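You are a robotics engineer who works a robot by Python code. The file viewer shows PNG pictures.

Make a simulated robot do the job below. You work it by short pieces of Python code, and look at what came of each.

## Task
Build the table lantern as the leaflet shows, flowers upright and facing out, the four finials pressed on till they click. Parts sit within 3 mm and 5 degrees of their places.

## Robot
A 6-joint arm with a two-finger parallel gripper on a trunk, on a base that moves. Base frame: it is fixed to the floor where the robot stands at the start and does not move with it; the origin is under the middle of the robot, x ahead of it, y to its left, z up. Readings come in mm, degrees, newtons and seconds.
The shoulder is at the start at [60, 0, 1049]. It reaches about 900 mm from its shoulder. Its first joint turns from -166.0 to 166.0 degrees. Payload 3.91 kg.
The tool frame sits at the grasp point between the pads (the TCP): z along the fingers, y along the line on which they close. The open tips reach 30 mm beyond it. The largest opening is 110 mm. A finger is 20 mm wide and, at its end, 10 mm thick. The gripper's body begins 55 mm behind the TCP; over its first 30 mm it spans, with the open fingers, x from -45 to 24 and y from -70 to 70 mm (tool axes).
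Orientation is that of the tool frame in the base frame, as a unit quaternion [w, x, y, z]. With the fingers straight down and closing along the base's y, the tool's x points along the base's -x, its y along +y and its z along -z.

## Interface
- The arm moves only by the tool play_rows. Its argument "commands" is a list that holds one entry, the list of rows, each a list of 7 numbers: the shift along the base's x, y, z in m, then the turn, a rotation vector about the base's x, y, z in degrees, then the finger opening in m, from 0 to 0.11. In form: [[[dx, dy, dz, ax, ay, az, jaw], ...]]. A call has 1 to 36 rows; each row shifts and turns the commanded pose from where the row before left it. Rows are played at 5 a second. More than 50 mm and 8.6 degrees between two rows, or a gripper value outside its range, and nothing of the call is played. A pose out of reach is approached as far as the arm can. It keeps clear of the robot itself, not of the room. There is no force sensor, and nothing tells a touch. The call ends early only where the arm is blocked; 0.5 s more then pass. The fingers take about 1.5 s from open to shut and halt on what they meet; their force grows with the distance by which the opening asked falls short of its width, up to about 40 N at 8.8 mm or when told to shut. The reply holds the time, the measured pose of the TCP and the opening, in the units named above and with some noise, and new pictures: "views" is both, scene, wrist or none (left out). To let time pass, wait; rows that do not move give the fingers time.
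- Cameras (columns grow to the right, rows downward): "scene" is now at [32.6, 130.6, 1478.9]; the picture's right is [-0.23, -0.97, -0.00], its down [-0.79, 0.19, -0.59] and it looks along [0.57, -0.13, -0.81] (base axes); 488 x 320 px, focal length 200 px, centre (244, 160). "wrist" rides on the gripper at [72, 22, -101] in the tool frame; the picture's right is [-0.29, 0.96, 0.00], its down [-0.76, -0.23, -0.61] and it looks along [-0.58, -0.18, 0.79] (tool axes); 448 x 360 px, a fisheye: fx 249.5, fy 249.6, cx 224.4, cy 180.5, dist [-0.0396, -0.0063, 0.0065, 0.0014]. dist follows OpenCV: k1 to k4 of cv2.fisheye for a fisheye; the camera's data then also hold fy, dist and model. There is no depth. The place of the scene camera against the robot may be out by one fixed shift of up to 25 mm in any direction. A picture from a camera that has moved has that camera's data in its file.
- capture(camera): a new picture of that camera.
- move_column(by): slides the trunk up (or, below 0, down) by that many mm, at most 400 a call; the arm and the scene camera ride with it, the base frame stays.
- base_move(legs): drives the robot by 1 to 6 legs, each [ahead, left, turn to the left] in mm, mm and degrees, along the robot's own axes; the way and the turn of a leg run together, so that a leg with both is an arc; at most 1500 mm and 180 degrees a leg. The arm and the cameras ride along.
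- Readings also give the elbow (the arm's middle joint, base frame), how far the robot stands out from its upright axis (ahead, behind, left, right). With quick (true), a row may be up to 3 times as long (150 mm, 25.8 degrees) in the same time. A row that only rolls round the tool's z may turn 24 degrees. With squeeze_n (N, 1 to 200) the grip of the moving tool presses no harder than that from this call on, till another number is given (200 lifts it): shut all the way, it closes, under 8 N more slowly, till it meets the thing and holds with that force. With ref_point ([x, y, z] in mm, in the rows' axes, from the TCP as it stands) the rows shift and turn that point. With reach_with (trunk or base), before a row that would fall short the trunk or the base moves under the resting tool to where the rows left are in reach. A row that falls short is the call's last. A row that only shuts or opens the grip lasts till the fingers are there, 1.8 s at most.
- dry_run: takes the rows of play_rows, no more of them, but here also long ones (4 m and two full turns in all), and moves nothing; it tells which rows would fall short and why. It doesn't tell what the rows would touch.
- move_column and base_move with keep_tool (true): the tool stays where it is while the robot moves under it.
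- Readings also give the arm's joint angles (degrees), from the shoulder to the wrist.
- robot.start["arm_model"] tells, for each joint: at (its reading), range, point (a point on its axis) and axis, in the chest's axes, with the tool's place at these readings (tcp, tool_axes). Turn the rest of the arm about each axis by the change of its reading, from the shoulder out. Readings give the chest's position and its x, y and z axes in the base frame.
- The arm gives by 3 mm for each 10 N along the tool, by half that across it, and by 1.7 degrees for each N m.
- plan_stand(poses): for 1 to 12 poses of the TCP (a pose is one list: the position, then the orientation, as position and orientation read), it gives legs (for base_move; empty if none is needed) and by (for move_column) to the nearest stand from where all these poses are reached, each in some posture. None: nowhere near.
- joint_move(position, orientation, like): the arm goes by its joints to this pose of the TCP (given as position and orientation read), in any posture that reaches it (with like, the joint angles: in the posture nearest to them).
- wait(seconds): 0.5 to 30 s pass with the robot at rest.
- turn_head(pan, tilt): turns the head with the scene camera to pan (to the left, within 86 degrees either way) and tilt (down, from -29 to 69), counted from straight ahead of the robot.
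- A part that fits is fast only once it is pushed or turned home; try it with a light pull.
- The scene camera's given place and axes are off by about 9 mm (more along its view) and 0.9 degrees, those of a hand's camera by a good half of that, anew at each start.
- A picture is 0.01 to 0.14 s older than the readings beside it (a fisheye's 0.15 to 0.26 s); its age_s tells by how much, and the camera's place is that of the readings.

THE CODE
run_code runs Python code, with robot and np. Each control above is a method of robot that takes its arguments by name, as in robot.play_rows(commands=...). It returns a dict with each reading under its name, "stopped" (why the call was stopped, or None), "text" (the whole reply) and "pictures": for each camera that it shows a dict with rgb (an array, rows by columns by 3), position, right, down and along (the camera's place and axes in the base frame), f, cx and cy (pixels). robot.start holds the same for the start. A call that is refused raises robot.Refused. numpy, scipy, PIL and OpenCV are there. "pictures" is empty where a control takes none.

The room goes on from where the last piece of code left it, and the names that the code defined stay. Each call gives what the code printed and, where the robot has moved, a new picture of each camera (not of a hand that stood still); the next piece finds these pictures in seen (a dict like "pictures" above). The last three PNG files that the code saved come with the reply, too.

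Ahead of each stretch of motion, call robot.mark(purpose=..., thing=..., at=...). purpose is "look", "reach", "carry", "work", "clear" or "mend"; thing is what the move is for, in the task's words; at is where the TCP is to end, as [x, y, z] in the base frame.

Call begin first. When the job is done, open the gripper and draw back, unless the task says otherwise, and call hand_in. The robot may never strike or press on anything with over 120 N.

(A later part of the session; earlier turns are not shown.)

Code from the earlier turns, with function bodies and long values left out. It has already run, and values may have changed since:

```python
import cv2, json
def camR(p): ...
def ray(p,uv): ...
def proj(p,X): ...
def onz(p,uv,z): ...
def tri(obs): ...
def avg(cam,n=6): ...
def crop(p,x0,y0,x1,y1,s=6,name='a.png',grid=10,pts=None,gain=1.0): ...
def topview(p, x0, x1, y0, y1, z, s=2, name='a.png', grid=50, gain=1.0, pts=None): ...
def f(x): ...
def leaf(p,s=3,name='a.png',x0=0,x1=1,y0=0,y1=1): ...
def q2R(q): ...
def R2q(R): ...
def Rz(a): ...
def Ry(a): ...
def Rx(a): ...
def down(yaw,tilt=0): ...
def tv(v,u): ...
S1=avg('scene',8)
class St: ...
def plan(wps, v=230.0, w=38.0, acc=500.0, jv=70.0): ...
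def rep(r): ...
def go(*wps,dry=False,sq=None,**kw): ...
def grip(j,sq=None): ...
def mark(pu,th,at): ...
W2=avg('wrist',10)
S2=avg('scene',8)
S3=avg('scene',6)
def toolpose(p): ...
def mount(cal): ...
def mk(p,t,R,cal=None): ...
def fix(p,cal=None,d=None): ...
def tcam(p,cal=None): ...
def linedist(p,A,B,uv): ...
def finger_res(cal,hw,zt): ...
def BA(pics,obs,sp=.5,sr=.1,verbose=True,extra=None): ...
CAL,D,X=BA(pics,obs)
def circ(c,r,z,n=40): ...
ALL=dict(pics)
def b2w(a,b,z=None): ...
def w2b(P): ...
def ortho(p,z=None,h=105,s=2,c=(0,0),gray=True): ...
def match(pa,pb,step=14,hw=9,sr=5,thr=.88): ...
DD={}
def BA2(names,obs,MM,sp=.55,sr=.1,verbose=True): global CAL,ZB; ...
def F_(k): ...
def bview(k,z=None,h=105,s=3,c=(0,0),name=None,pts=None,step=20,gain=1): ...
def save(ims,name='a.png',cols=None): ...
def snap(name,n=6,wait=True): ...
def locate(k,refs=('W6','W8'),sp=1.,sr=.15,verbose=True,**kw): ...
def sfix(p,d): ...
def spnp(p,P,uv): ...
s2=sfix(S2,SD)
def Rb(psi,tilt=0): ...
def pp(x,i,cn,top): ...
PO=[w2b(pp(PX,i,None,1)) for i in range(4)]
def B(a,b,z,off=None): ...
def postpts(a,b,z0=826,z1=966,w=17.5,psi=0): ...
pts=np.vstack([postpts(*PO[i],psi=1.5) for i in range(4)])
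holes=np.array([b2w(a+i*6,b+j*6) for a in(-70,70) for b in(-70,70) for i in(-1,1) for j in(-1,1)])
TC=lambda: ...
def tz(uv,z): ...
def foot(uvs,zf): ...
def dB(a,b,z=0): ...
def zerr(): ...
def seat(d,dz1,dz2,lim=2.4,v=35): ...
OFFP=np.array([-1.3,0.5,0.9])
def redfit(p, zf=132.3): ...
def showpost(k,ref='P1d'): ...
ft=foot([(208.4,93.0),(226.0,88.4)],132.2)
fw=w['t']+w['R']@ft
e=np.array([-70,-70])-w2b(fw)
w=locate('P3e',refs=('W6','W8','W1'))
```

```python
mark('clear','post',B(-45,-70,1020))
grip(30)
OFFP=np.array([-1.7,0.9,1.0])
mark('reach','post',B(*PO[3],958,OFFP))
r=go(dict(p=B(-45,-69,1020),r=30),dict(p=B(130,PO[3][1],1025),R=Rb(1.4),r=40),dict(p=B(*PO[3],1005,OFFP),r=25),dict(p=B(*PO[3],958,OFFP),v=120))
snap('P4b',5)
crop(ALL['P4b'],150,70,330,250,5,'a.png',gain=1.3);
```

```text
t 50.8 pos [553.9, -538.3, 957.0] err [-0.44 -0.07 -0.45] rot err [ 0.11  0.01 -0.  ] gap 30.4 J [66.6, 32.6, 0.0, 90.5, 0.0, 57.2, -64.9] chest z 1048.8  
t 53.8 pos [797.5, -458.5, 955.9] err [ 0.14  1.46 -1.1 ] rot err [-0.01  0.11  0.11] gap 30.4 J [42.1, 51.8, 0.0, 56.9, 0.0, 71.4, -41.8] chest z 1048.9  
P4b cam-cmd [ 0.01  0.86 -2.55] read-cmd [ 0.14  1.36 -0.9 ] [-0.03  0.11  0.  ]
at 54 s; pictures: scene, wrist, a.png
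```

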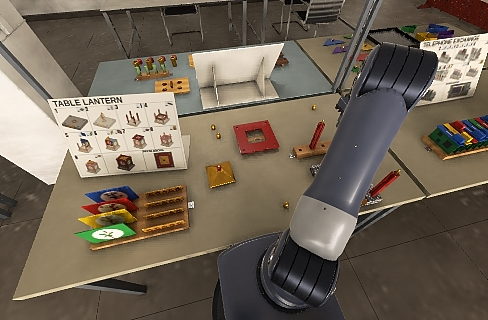

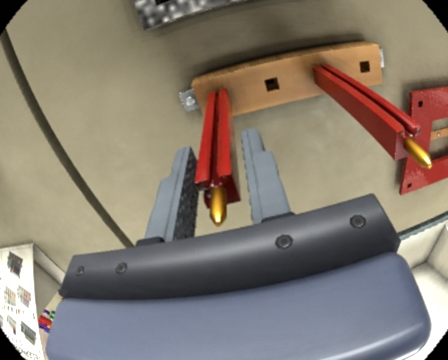

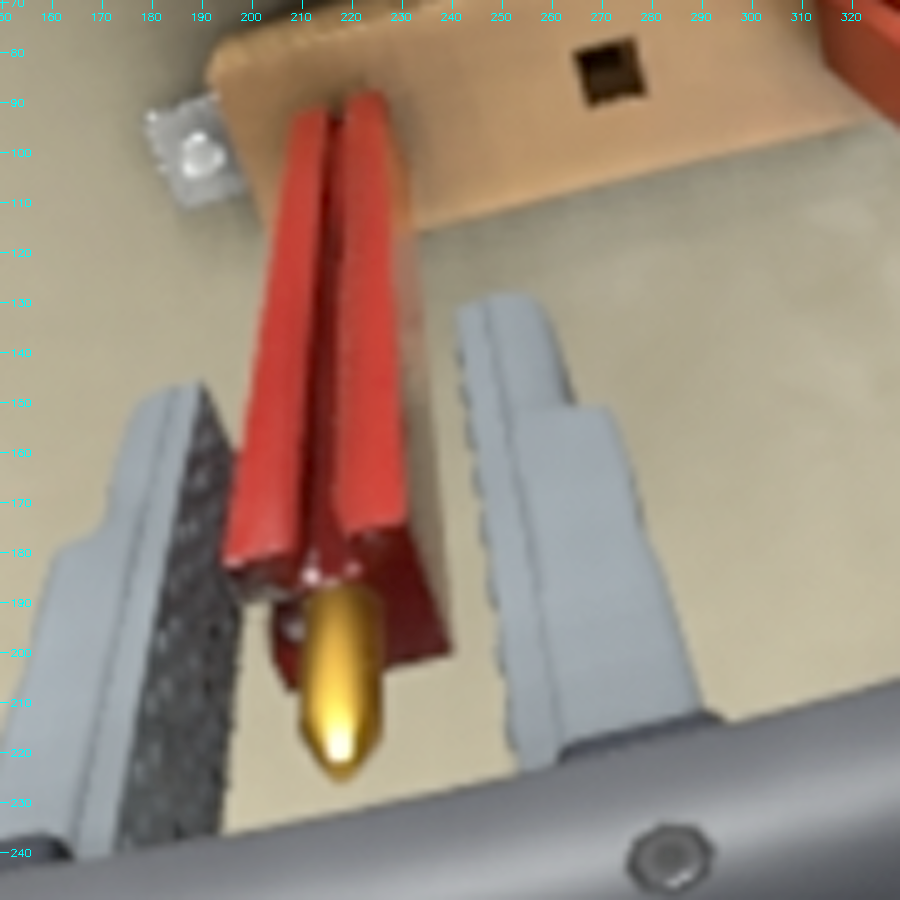

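```python
grip(0,sq=40)
mark('carry','post',B(70,70,960))
r=go(dict(p=B(*PO[3],990,OFFP),v=90,r=1),dict(p=B(*PO[3],1018,OFFP),r=22),dict(p=B(130,-10,1020),r=35),dict(p=B(78,60,1012),R=Rb(0),r=20),dict(p=B(70,70,992)))
snap('P4d',8)
w=locate('P4d',refs=('W6','W8','W1'))
def showpost(k,ref='P1d'):
    w=F_(k);save([crop(ALL[ref],195,75,245,110,12,None,grid=5),crop(w,195,75,245,110,12,None,grid=5,pts=proj(w,holes)),crop(ALL[ref],190,165,240,200,12,None,grid=5),crop(w,190,165,240,200,12,None,grid=5)],cols=2)
showpost('P4d')
```

```text
t 55.1 pos [797.1, -458.5, 956.7] err [-0.26  1.46 -0.3 ] rot err [0.1  0.13 0.11] gap 17.4 J [42.1, 51.7, 0.0, 56.9, 0.0, 71.5, -41.8] chest z 1048.9  
t 57.5 pos [655.0, -370.4, 991.7] err [-3.06  0.55  0.5 ] rot err [ 0.33  0.15 -0.  ] gap 17.4 J [40.1, 26.1, 0.0, 93.3, 0.1, 60.8, -38.6] chest z 1048.9  
P4d cam-cmd [-2.74  0.34 -1.08] read-cmd [-3.06  0.55  0.5 ] [0.1  0.21 0.02]
P4d n 227 rms 0.09 true [ 655.23 -370.36  992.37] true-cmd [-2.83  0.58  1.17] rot [0.16 0.22 0.09] in base [68.46 70.15]
at 58 s; pictures: scene, wrist, a.png
```

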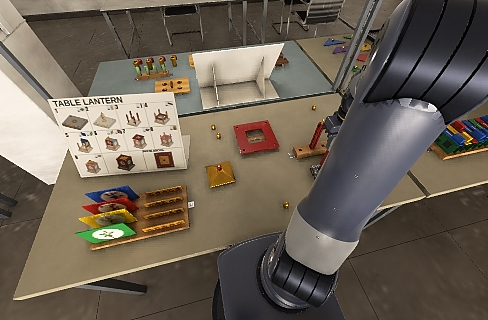

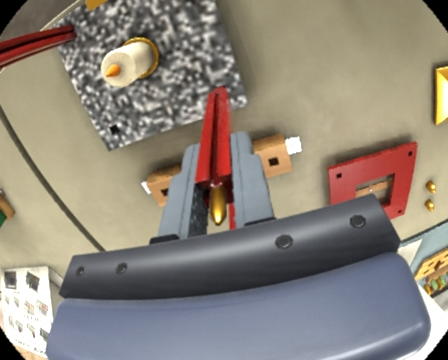

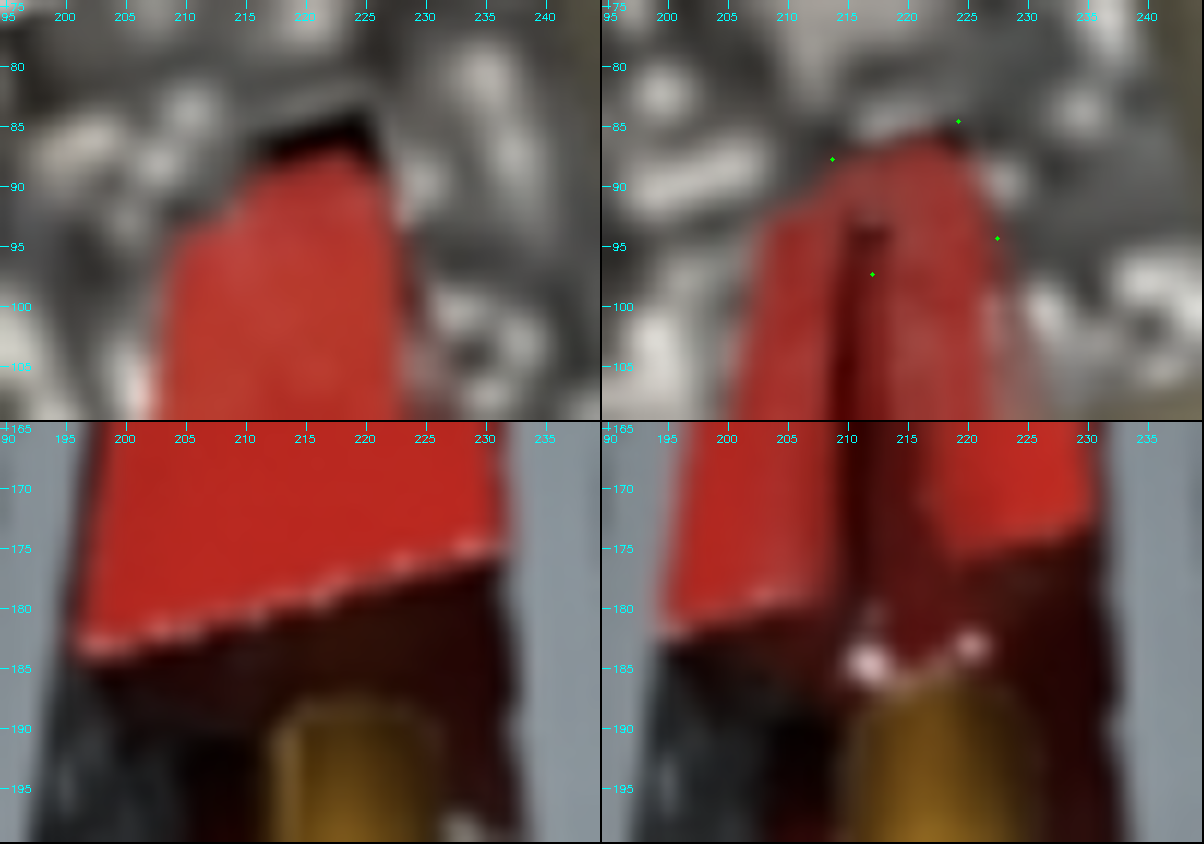

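```python
ft=foot([(207.8,92.4),(225.3,87.8)],131);top=foot([(194.5,182.6),(230.5,173.3)],-9);fw=w['t']+w['R']@ft;print(ft,top,w2b(fw),fw[2])
e=np.array([70,70])-w2b(fw)
ok=seat(e,17,fw[2]-828+2)
snap('P4e',5);w=locate('P4e',refs=('W6','W8','W1'))
showpost('P4e','P4d')
```

```text
foot corners [[9.996213655457254, -9.672286622855758, 131.0], [9.346203440637055, 7.716470521503261, 131.0]] w 17.400901939407262
foot corners [[9.355108587514863, -9.365959085386294, -9.0], [9.366650846075629, 8.328236407317153, -9.0]] w 17.694199257319887
[  0.87  -0.98 131.  ] [ 0.56 -0.52 -9.  ] [67.18 69.64] 861.3677009481486
t 59.2 pos [658.7, -369.0, 975.3] err [-2.02  0.94  1.1 ] rot err [ 0.19  0.37 -0.  ] gap 17.4 J [39.8, 28.2, 0.0, 93.8, 0.0, 58.3, -38.2] chest z 1048.9  
t 60.1 pos [657.7, -368.8, 958.4] err [-3.02  1.14  2.57] rot err [ 0.1   0.13 -0.  ] gap 17.4 J [39.9, 29.8, 0.0, 94.9, 0.1, 55.4, -38.3] chest z 1049.0  
P4e cam-cmd [-2.02 -0.03  2.07] read-cmd [-2.92  1.14  2.57] [0.1  0.22 0.03]
P4e n 211 rms 0.09 true [ 658.45 -369.69  958.7 ] true-cmd [-2.27  0.25  2.87] rot [0.07 0.2  0.06] in base [71.75 70.05]
at 61 s; pictures: scene, wrist, a.png
```

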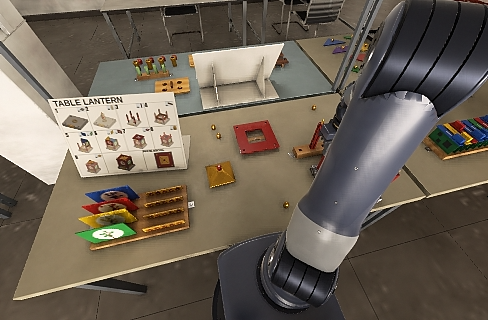

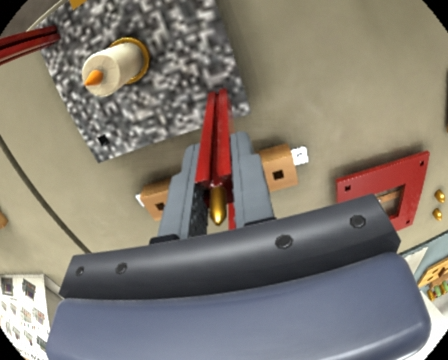

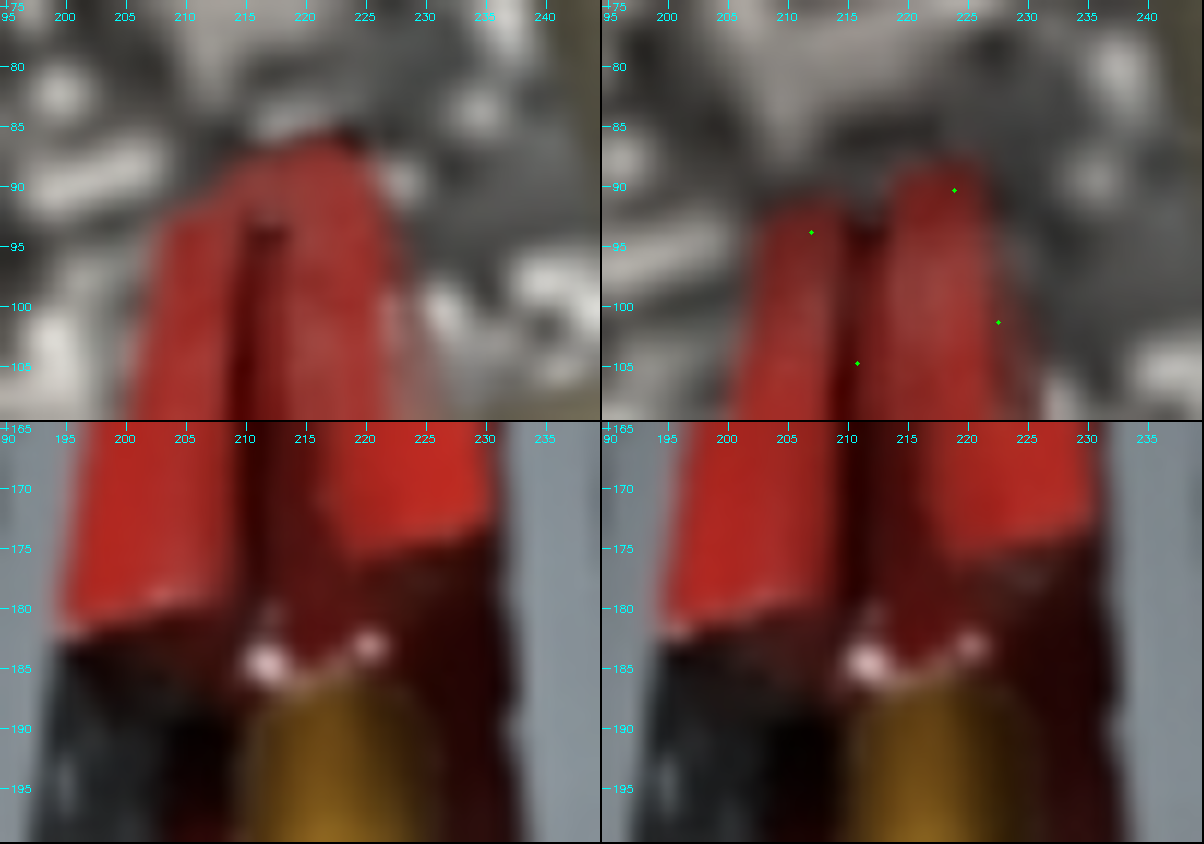

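```python
mark('clear','post',B(100,66,1015))
grip(30)
OFFP=np.array([-1.7,0.7,1.0])
mark('reach','post',B(*PO[1],958,OFFP))
r=go(dict(p=B(90,70,1005),r=25),dict(p=B(150,PO[1][1],1015),R=Rb(1.4),r=30),dict(p=B(*PO[1],1000,OFFP),r=20),dict(p=B(*PO[1],958,OFFP),v=120))
snap('P2b',5);w=locate('P2b',refs=('W6','W8','W1'))
crop(w,150,70,330,250,5,'a.png',gain=1.3,pts=proj(w,pts));
```

```text
t 61.2 pos [659.8, -369.2, 956.2] err [-0.92  0.74  0.37] rot err [0.2  0.25 0.11] gap 30.4 J [39.8, 30.1, 0.0, 95.0, 0.0, 55.2, -38.2] chest z 1048.8  
t 63.0 pos [768.6, -355.8, 958.7] err [-1.88  3.52  1.7 ] rot err [0.08 0.24 0.11] gap 30.4 J [33.5, 42.3, 0.0, 73.6, 0.0, 64.3, -33.3] chest z 1048.9  
P2b cam-cmd [-0.36  0.81  1.81] read-cmd [-1.88  3.12  1.6 ] [-0.04  0.15  0.08]
P2b n 42 rms 0.15 true [ 768.53 -358.42  958.96] true-cmd [-1.95  0.9   1.96] rot [-0.03  0.25  0.08] in base [181.43  55.42]
at 64 s; pictures: scene, wrist, a.png
```

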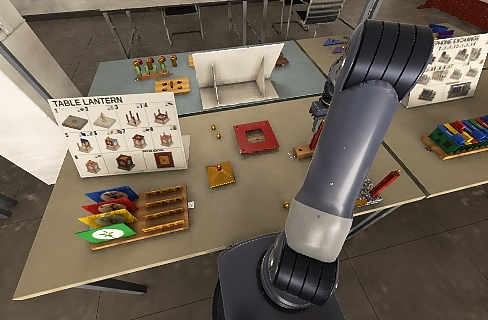

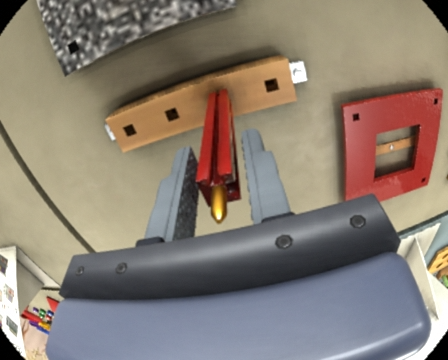

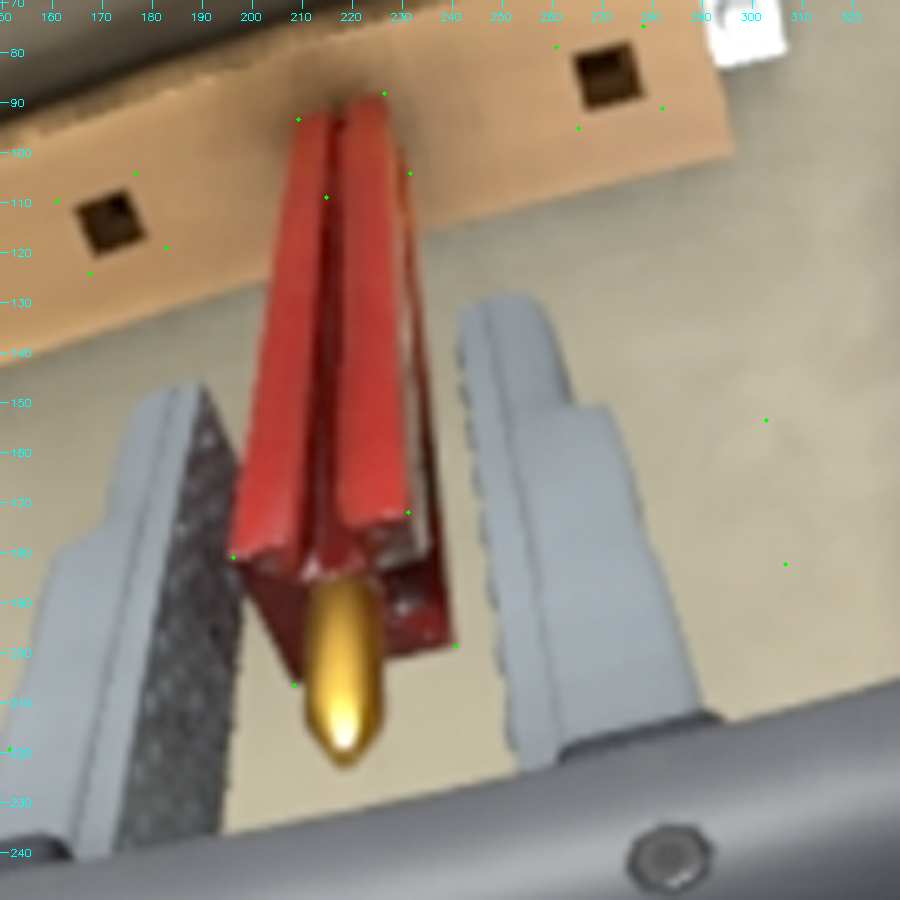

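```python
grip(0,sq=40)
mark('carry','post',B(70,-70,960))
r=go(dict(p=B(*PO[1],990,OFFP),v=90,r=1),dict(p=B(*PO[1],1018,OFFP),r=22),dict(p=B(135,-5,1020),r=35),dict(p=B(78,-60,1012),R=Rb(0),r=20),dict(p=B(70,-70,993)))
snap('P2d',8)
w=locate('P2d',refs=('W6','W8','W1'))
showpost('P2d','P4d')
```

```text
t 64.3 pos [769.5, -357.9, 957.6] err [-0.98  1.42  0.6 ] rot err [0.08 0.24 0.11] gap 17.5 J [33.5, 42.3, 0.0, 73.6, 0.0, 64.2, -33.3] chest z 1048.9  
t 66.6 pos [689.3, -506.8, 993.5] err [-1.3   0.31  1.3 ] rot err [0.21 0.14 0.34] gap 17.5 J [52.5, 39.6, 0.0, 71.9, 0.0, 68.7, -51.1] chest z 1048.9  
P2d cam-cmd [-1.63 -0.8  -1.25] read-cmd [-1.7  -0.59  0.2 ] [0.11 0.19 0.15]
P2d n 129 rms 0.08 true [ 688.74 -507.27  991.98] true-cmd [-1.87 -0.16 -0.22] rot [0.2  0.17 0.25] in base [ 69.23 -70.8 ]
at 67 s; pictures: scene, wrist, a.png
```

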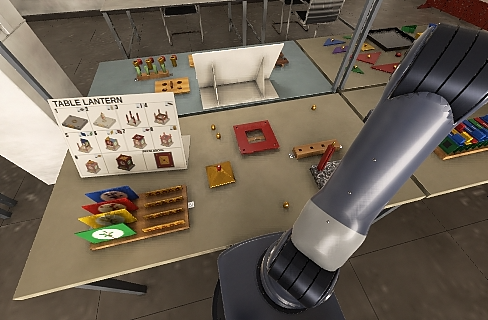

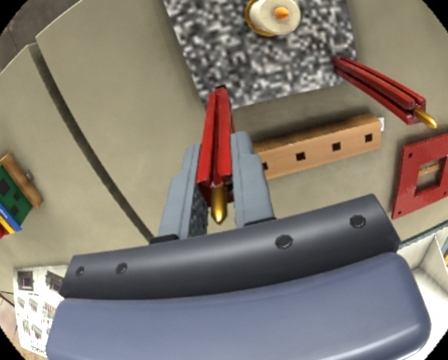

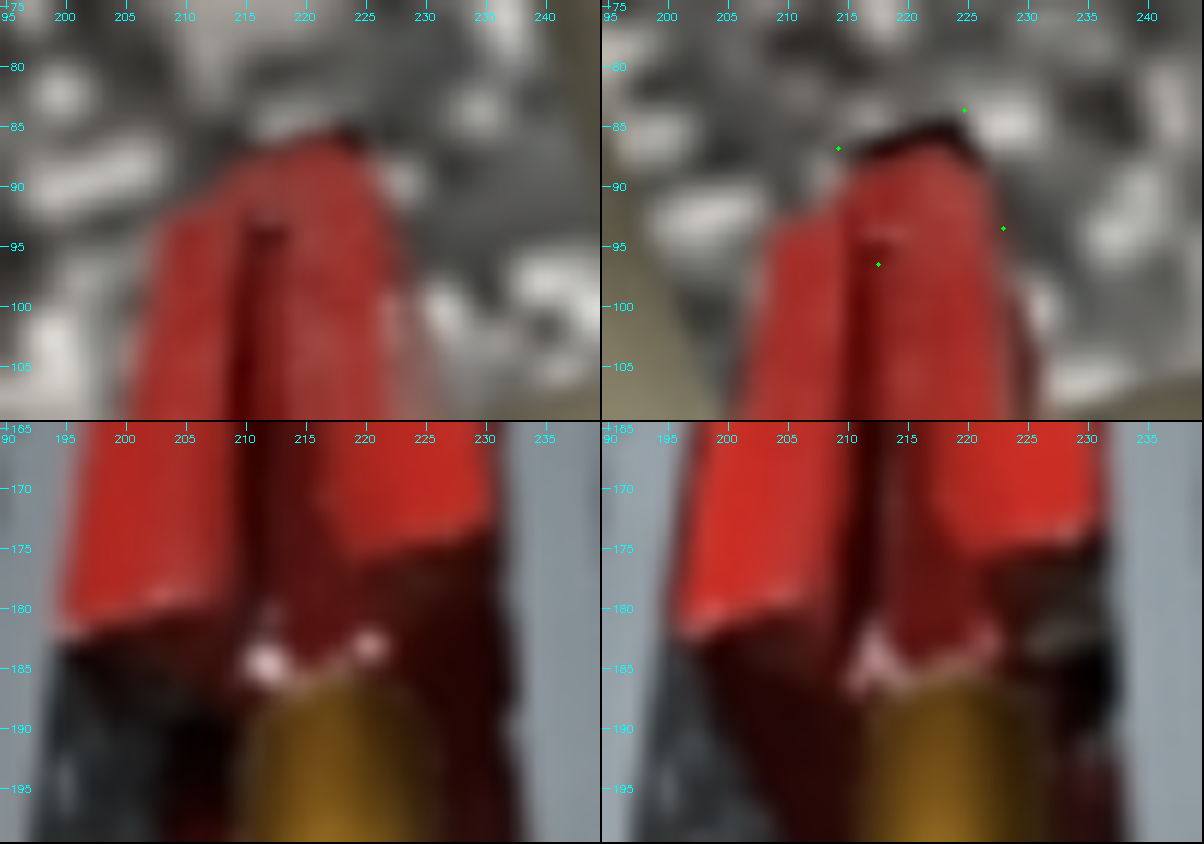

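```python
ft=foot([(208.4,93.2),(226,88.6)],132.6);fw=w['t']+w['R']@ft;print(ft,w2b(fw),fw[2])
e=np.array([70,-70])-w2b(fw)
ok=seat(e,17,fw[2]-828+2.2)
snap('P2e',5);w=locate('P2e',refs=('W6','W8','W1'))
showpost('P2e','P2d')
ALL['W5']['raw']=(ALL['W5']['cmd'][0]+[-1.5,0,0],ALL['W5']['raw'][1])
crop(ALL['W3'],280,0,448,160,8,'b.png',gain=1.3);crop(ALL['W5'],310,0,448,210,6,'c.png',gain=1.3);
```

```text
foot corners [[8.578483667581324, -9.624325418908882, 132.59999999999997], [7.909446994989693, 7.997147061410665, 132.59999999999997]] w 17.634168606541436
[ -0.56  -0.81 132.6 ] [ 69.5  -71.07] 859.3784221272344
t 68.0 pos [689.6, -503.8, 975.5] err [-1.24  2.16  0.3 ] rot err [-0.25  0.2   0.23] gap 17.5 J [52.1, 40.8, 0.0, 73.1, -0.3, 66.2, -50.5] chest z 1048.9  
t 68.9 pos [690.3, -504.7, 959.9] err [-0.54  1.26  1.28] rot err [-0.01  0.11  0.23] gap 17.5 J [52.3, 42.0, 0.0, 73.9, 0.0, 64.3, -50.8] chest z 1048.9  
P2e cam-cmd [-1.62  1.77  1.86] read-cmd [-0.54  1.26  1.28] [0.05 0.16 0.25]
P2e n 115 rms 0.11 true [ 689.19 -505.71  960.49] true-cmd [-1.64  0.25  1.87] rot [0.01 0.17 0.26] in base [ 70.03 -69.39]
at 69 s; pictures: scene, wrist, a.png, b.png, c.png
```

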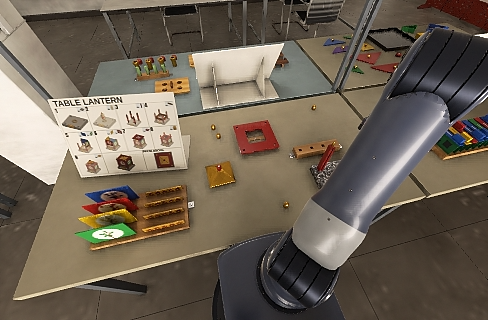

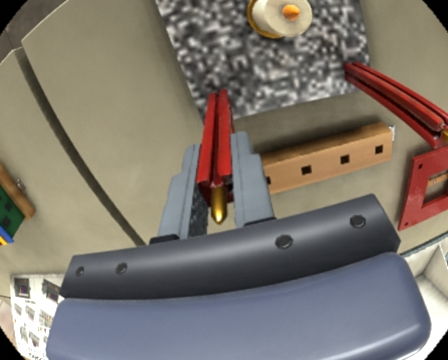

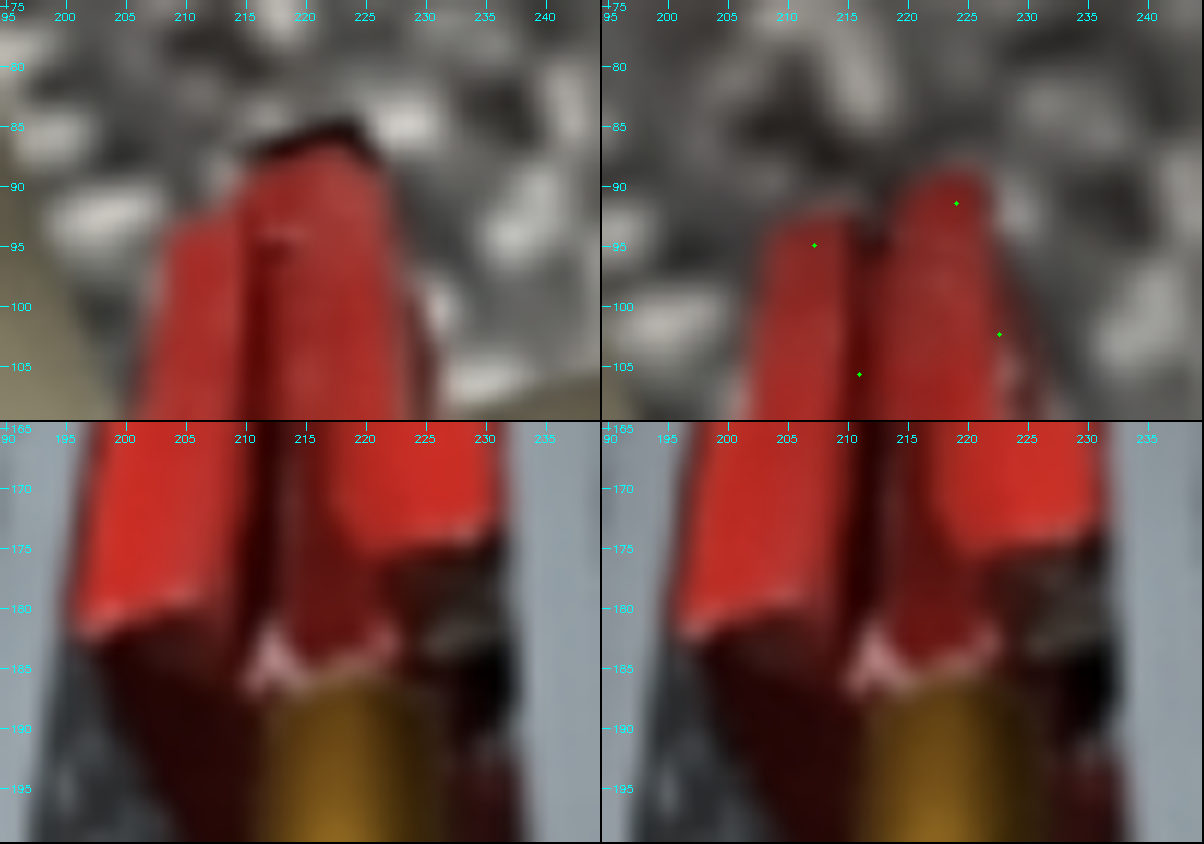

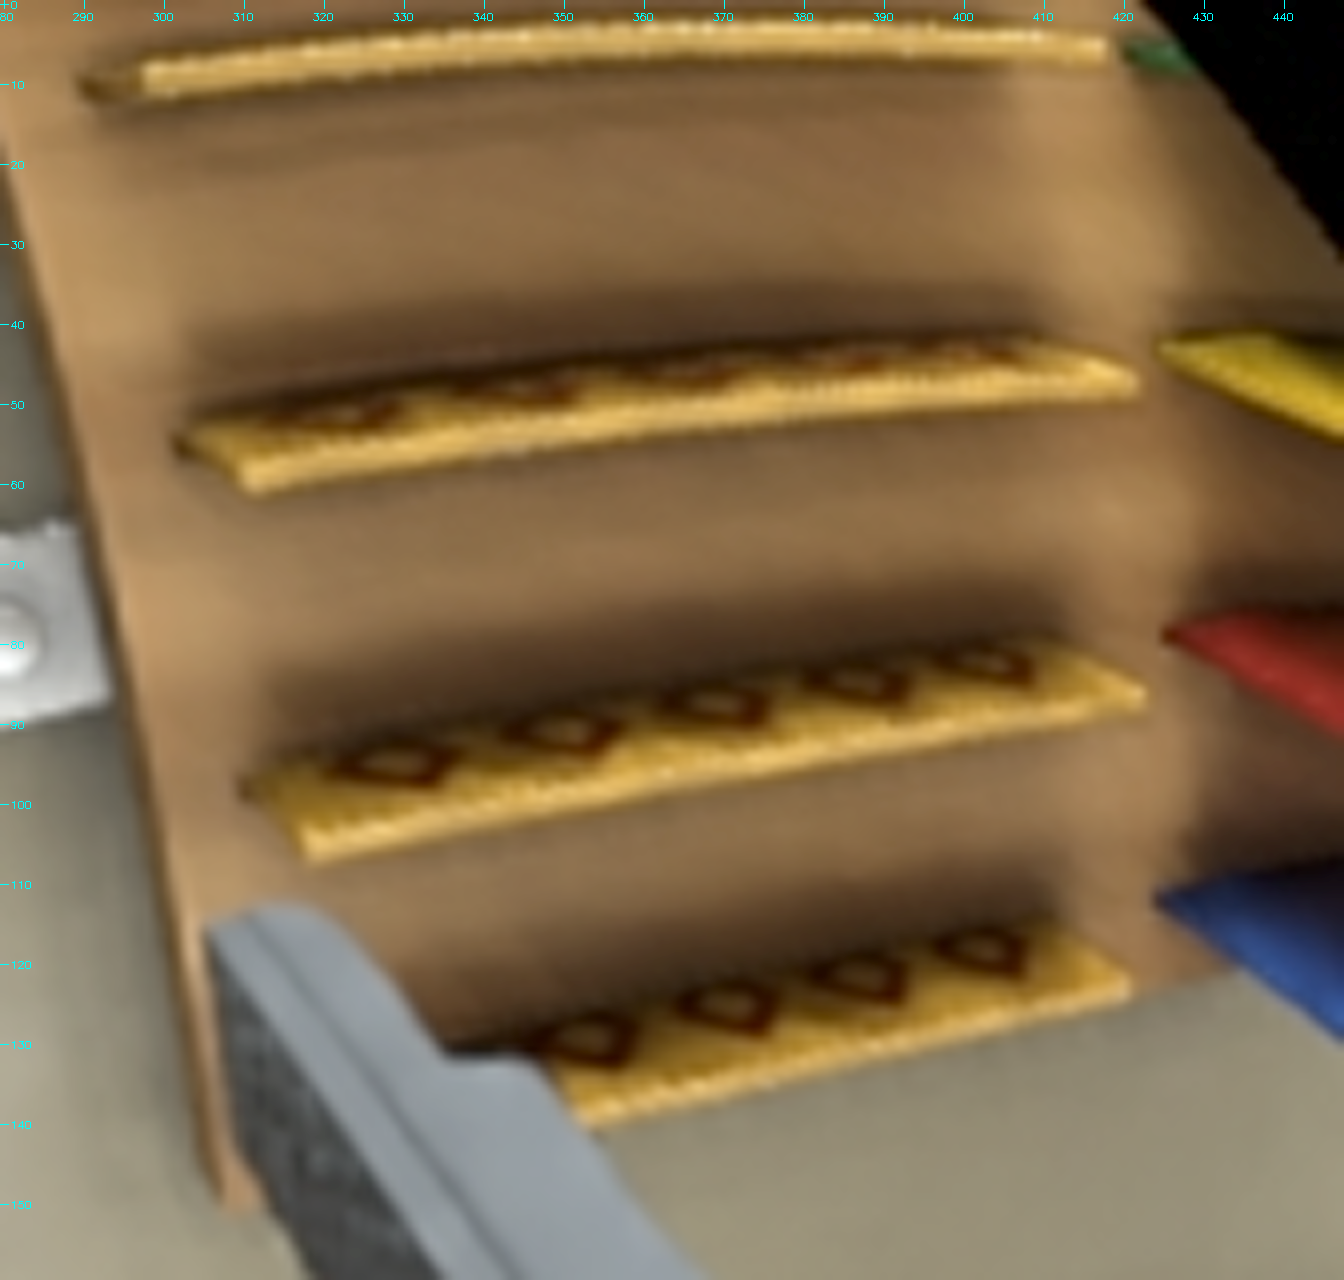

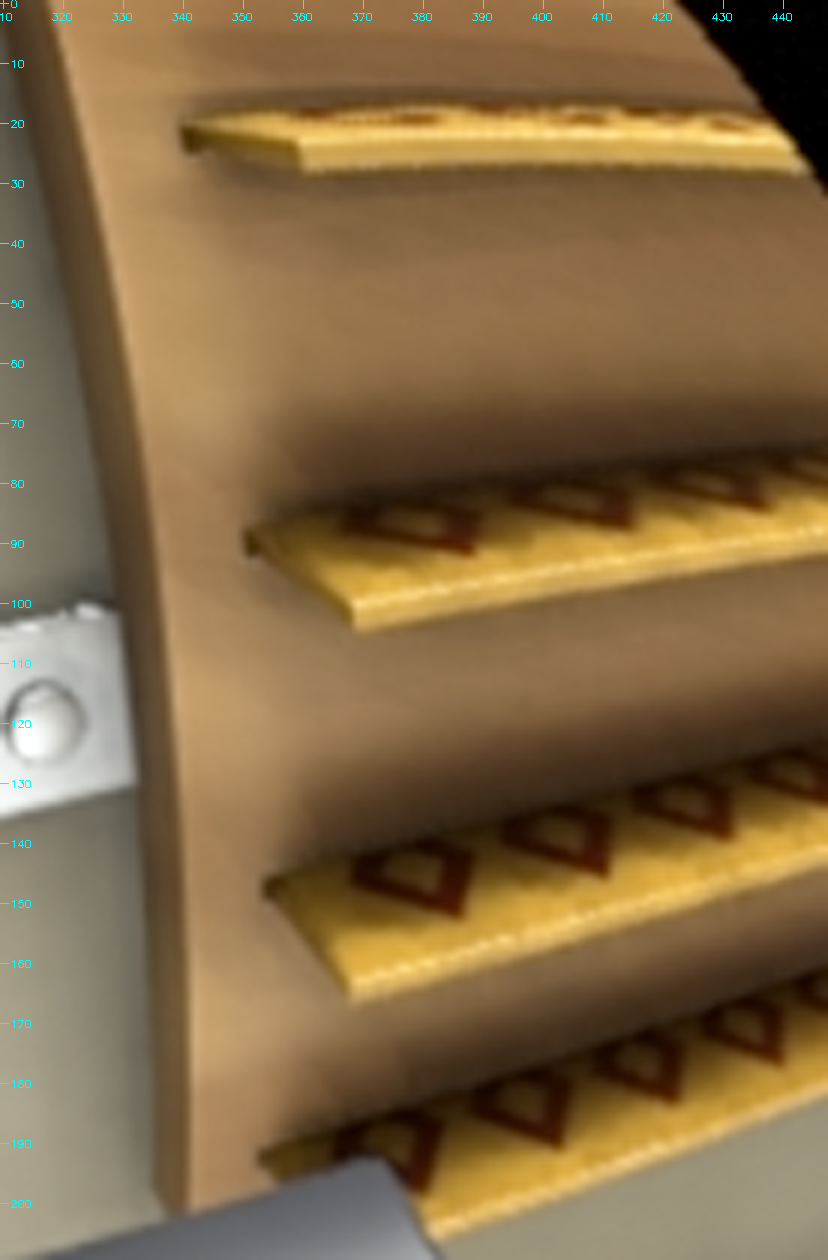

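```python
DD.pop('W5',None);w3,w5=F_('W3'),F_('W5')
RT=[]
for a,b in(((297.3,9.3),(359.7,25.5)),((310.5,59),(368.8,102.3)),((318.5,105),(368.3,164.3)),((290,10),(340.5,22.5)),((302,55),(351,90)),((310,98),(354.3,147.5))):
    P,e=tri([(w3,a),(w5,b)]);RT.append(P);print(P,w2b(P),e)
zr=np.mean([p[2] for p in RT[:3]])
print(w2b(onz(w3,[(418,5.5),(421.5,47.5),(422.5,86.5),(420.5,123)],zr)))
print('panel feet',w2b(onz(w3,[(420,6),(424.5,43),(425,79),(424,112)],RT[3][2])))
crop(S1,70,175,200,255,10,'a.png',grid=5,gain=1.2)
crop(W2,60,180,448,360,3,'b.png',grid=20,gain=1.5)
S9=avg('scene',8);crop(S3,150,110,250,220,8,'c.png',gain=1.5);
```

```text
[437.25 122.15 836.97] [-29.08 599.84] [array([-0. ,  0.1]), array([ 0. , -0.2])]
[479.67 134.93 835.1 ] [ 15.15 602.41] [array([-0.1,  0.1]), array([ 0.1, -0.2])]
[521.18 145.54 836.05] [ 57.99 603.08] [array([-0.2,  0.2]), array([ 0.3, -0.2])]
[437.26 122.12 814.22] [-29.08 599.8 ] [array([-0. ,  0.1]), array([ 0. , -0.1])]
[479.79 134.14 813.16] [ 15.09 601.61] [array([-0.1,  0.1]), array([ 0.1, -0.1])]
[521.77 144.79 814.39] [ 58.39 602.21] [array([ 0.1, -0.1]), array([-0.1,  0.1])]
[[-32.84 731.16]
 [ 11.25 730.67]
 [ 54.19 731.9 ]
 [ 98.33 733.1 ]]
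panel feet [[-32.7  755.14]
 [ 10.47 757.05]
 [ 54.3  756.96]
 [ 97.73 758.73]]
at 69 s; pictures: a.png, b.png, c.png
```

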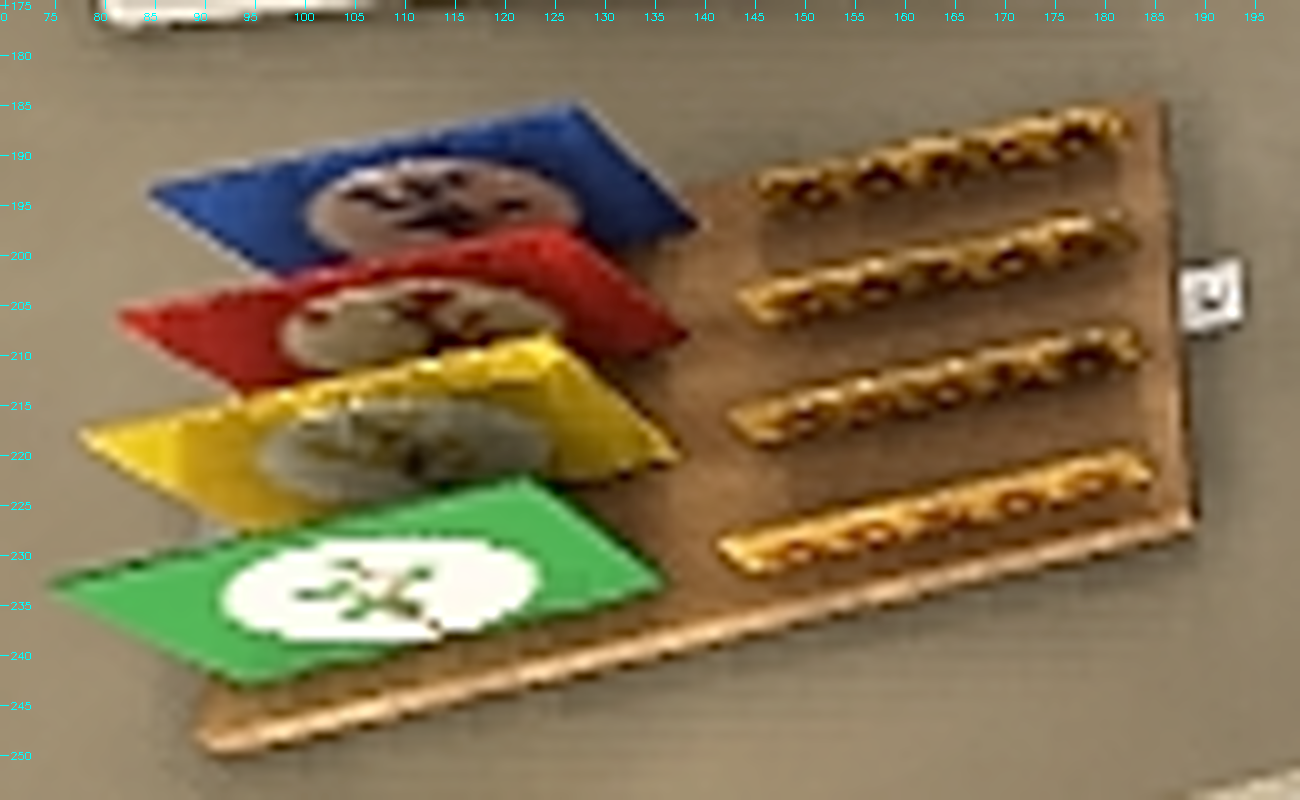

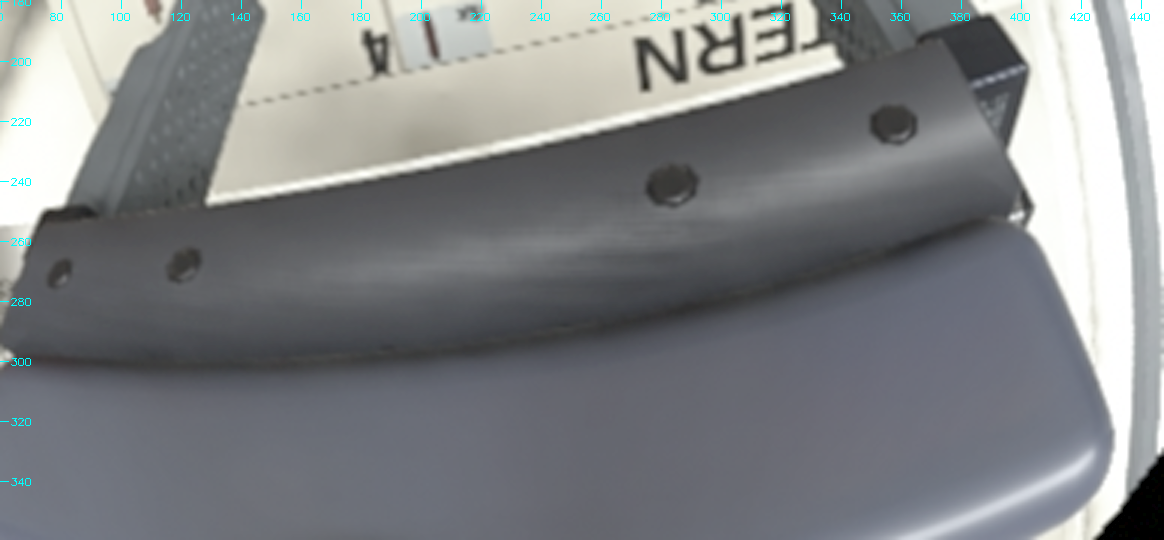

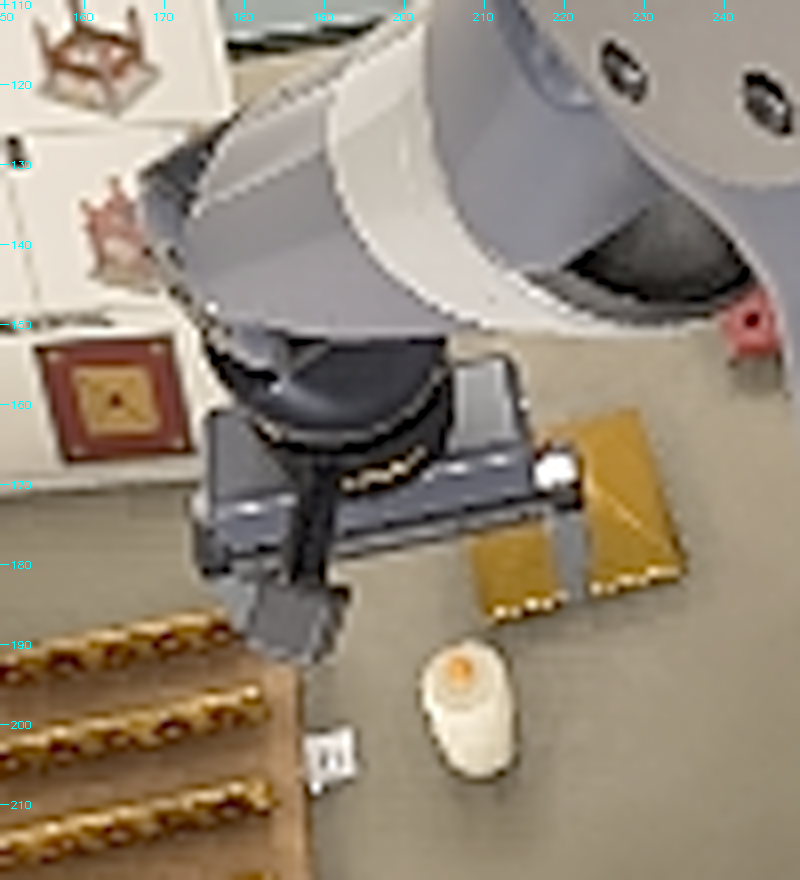

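```python
def boxedges(lo,hi,M=np.eye(3),o=np.zeros(3)):
    E=[]
    for ax in range(3):
        for s1 in(0,1):
            for s2_ in(0,1):
                a=np.array(lo,float);i,j=[k for k in range(3) if k!=ax];a[i]=(lo,hi)[s1][i];a[j]=(lo,hi)[s2_][j];b=a.copy();b[ax]=hi[ax];E.append([o+M@a,o+M@b])
    return np.array(E)
def drawE(p,E,x0,y0,x1,y1,s,col=(0,255,0),im=None,gain=1.5):
    im=crop(p,x0,y0,x1,y1,s,None,gain=gain) if im is None else im
    for a,b in E:
        uv=(proj(p,np.linspace(a,b,12))-(x0,y0)+.5)*s
        cv2.polylines(im,[np.round(uv*16).astype(np.int32)],False,col,1,cv2.LINE_AA,4)
    return im
pc,rc=mount(CAL)
HE=np.vstack([boxedges([-45,-70,-110],[24,70,-55]),boxedges([-17,-17,-24],[17,17,0],rc,pc)])
def sposed(S): 
    q=dict(S);q.update({k:s2[k] for k in('position','right','down','along')});return q
t,R=w3['t'],w3['R']
a=drawE(sposed(S3),t+HE@R.T,165,145,230,200,12);b=crop(S3,165,145,230,200,12,None,gain=1.5)
t,R=F_('W2')['t'],F_('W2')['R']
c=drawE(sposed(S2),t+HE@R.T,65,90,130,160,9);d=crop(S2,65,90,130,160,9,None,gain=1.5)
save([a,b,c,d],cols=2)
```

```text
at 69 s; pictures: a.png
```

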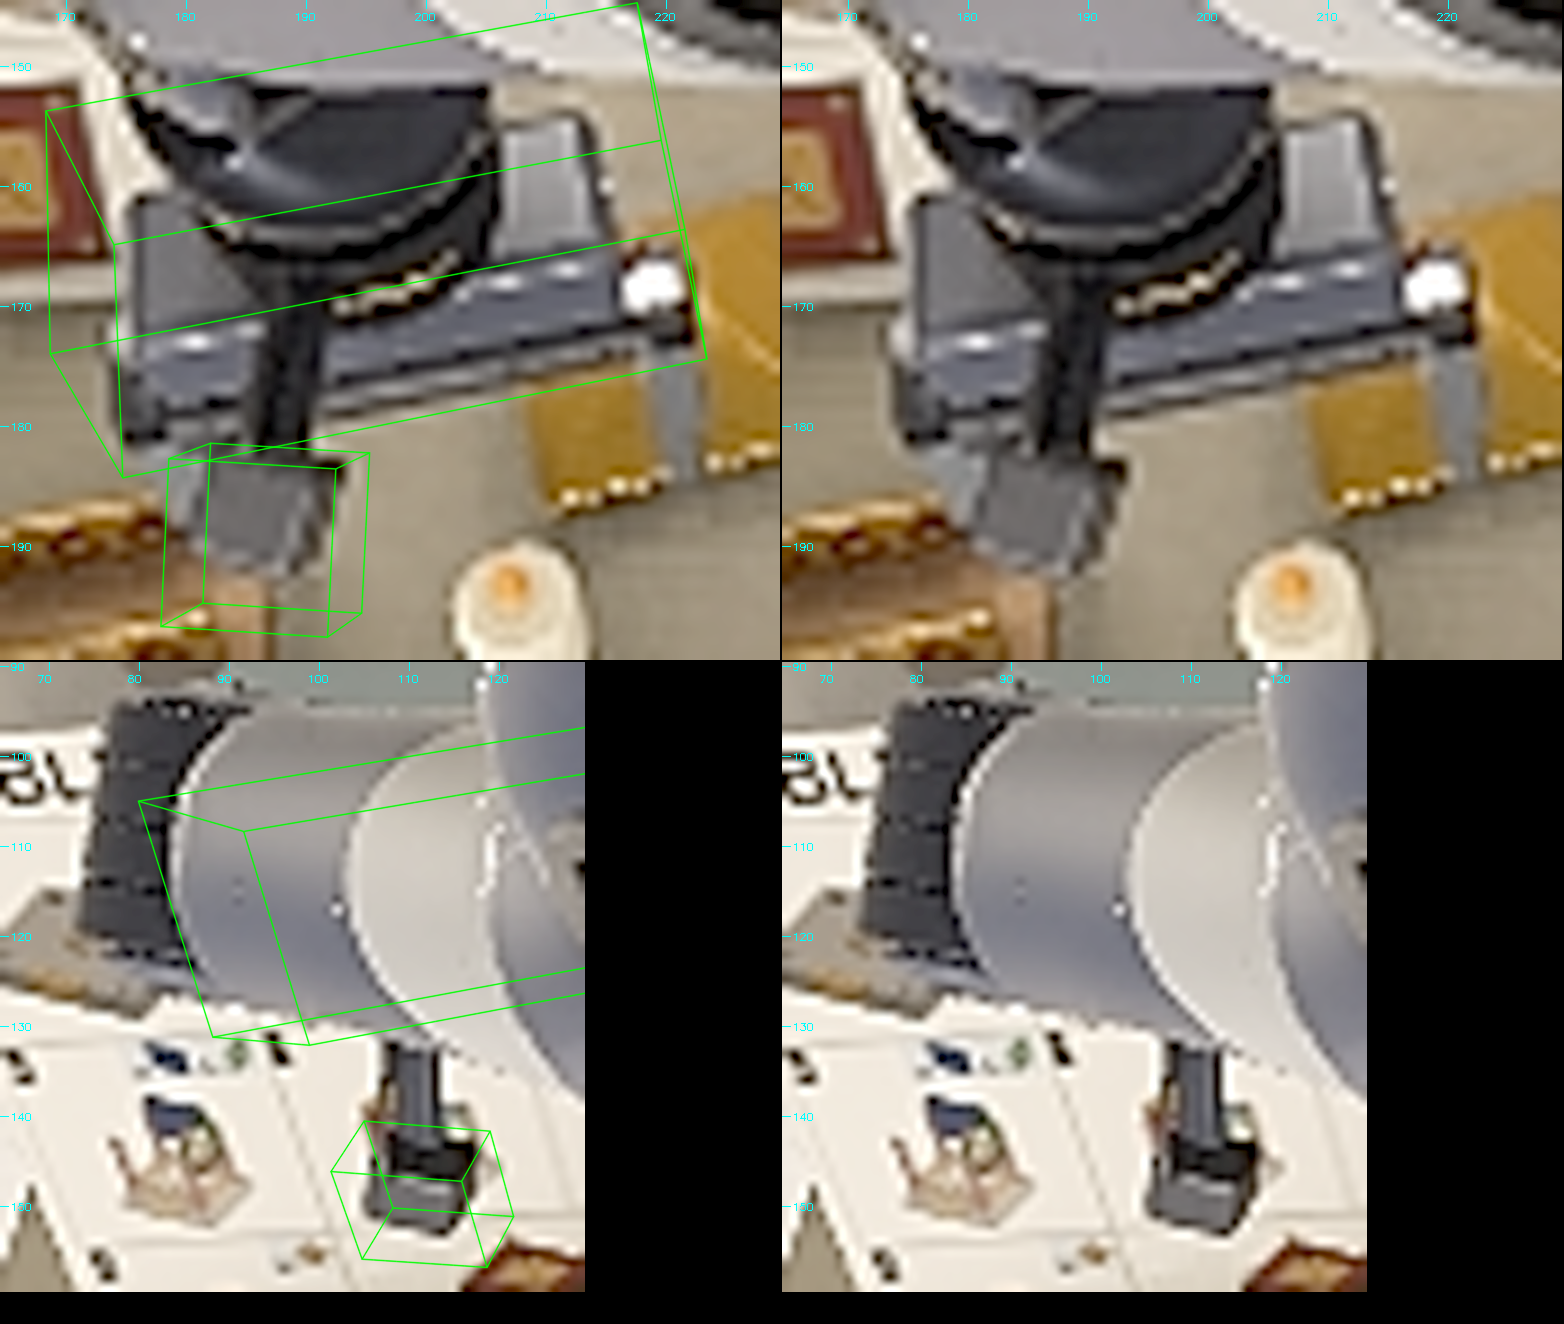

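```python
OFFR=np.array([-1.3,0.5,0.])
wps=[dict(p=B(70,-66,1030),r=30),dict(p=B(66,130,1050),R=Rb(25),r=80),dict(p=B(58,560,1000,OFFR),R=Rb(85),r=100),dict(p=B(56.5,667.6,905,OFFR),R=Rb(91.6),j=24)]
mark('clear','post',B(70,-66,1030))
grip(30)
mark('reach','rail',B(56.5,667.6,850,OFFR))
r=go(*wps)
snap('R3a',8);Sa=avg('scene',6)
crop(ALL['R3a'],0,0,448,260,3,'a.png',grid=20,gain=1.2);
```

```text
t 70.0 pos [690.6, -504.9, 958.1] err [-0.24  1.06 -0.52] rot err [-0.03  0.23  0.23] gap 30.4 J [52.3, 42.1, 0.0, 73.9, -0.1, 64.1, -50.8] chest z 1048.8  
t 75.6 pos [504.8, 208.0, 904.7] err [-1.23  0.55 -0.3 ] rot err [-0.23 -0.11 -0.09] gap 24.1 J [-46.1, 41.0, 0.0, 87.4, -0.1, 51.6, -43.6] chest z 1047.3  
R3a cam-cmd [-1.89  0.88 -0.78] read-cmd [0.77 1.35 0.6 ] [-0.14 -0.08 -0.09]
at 76 s; pictures: scene, wrist, a.png
```

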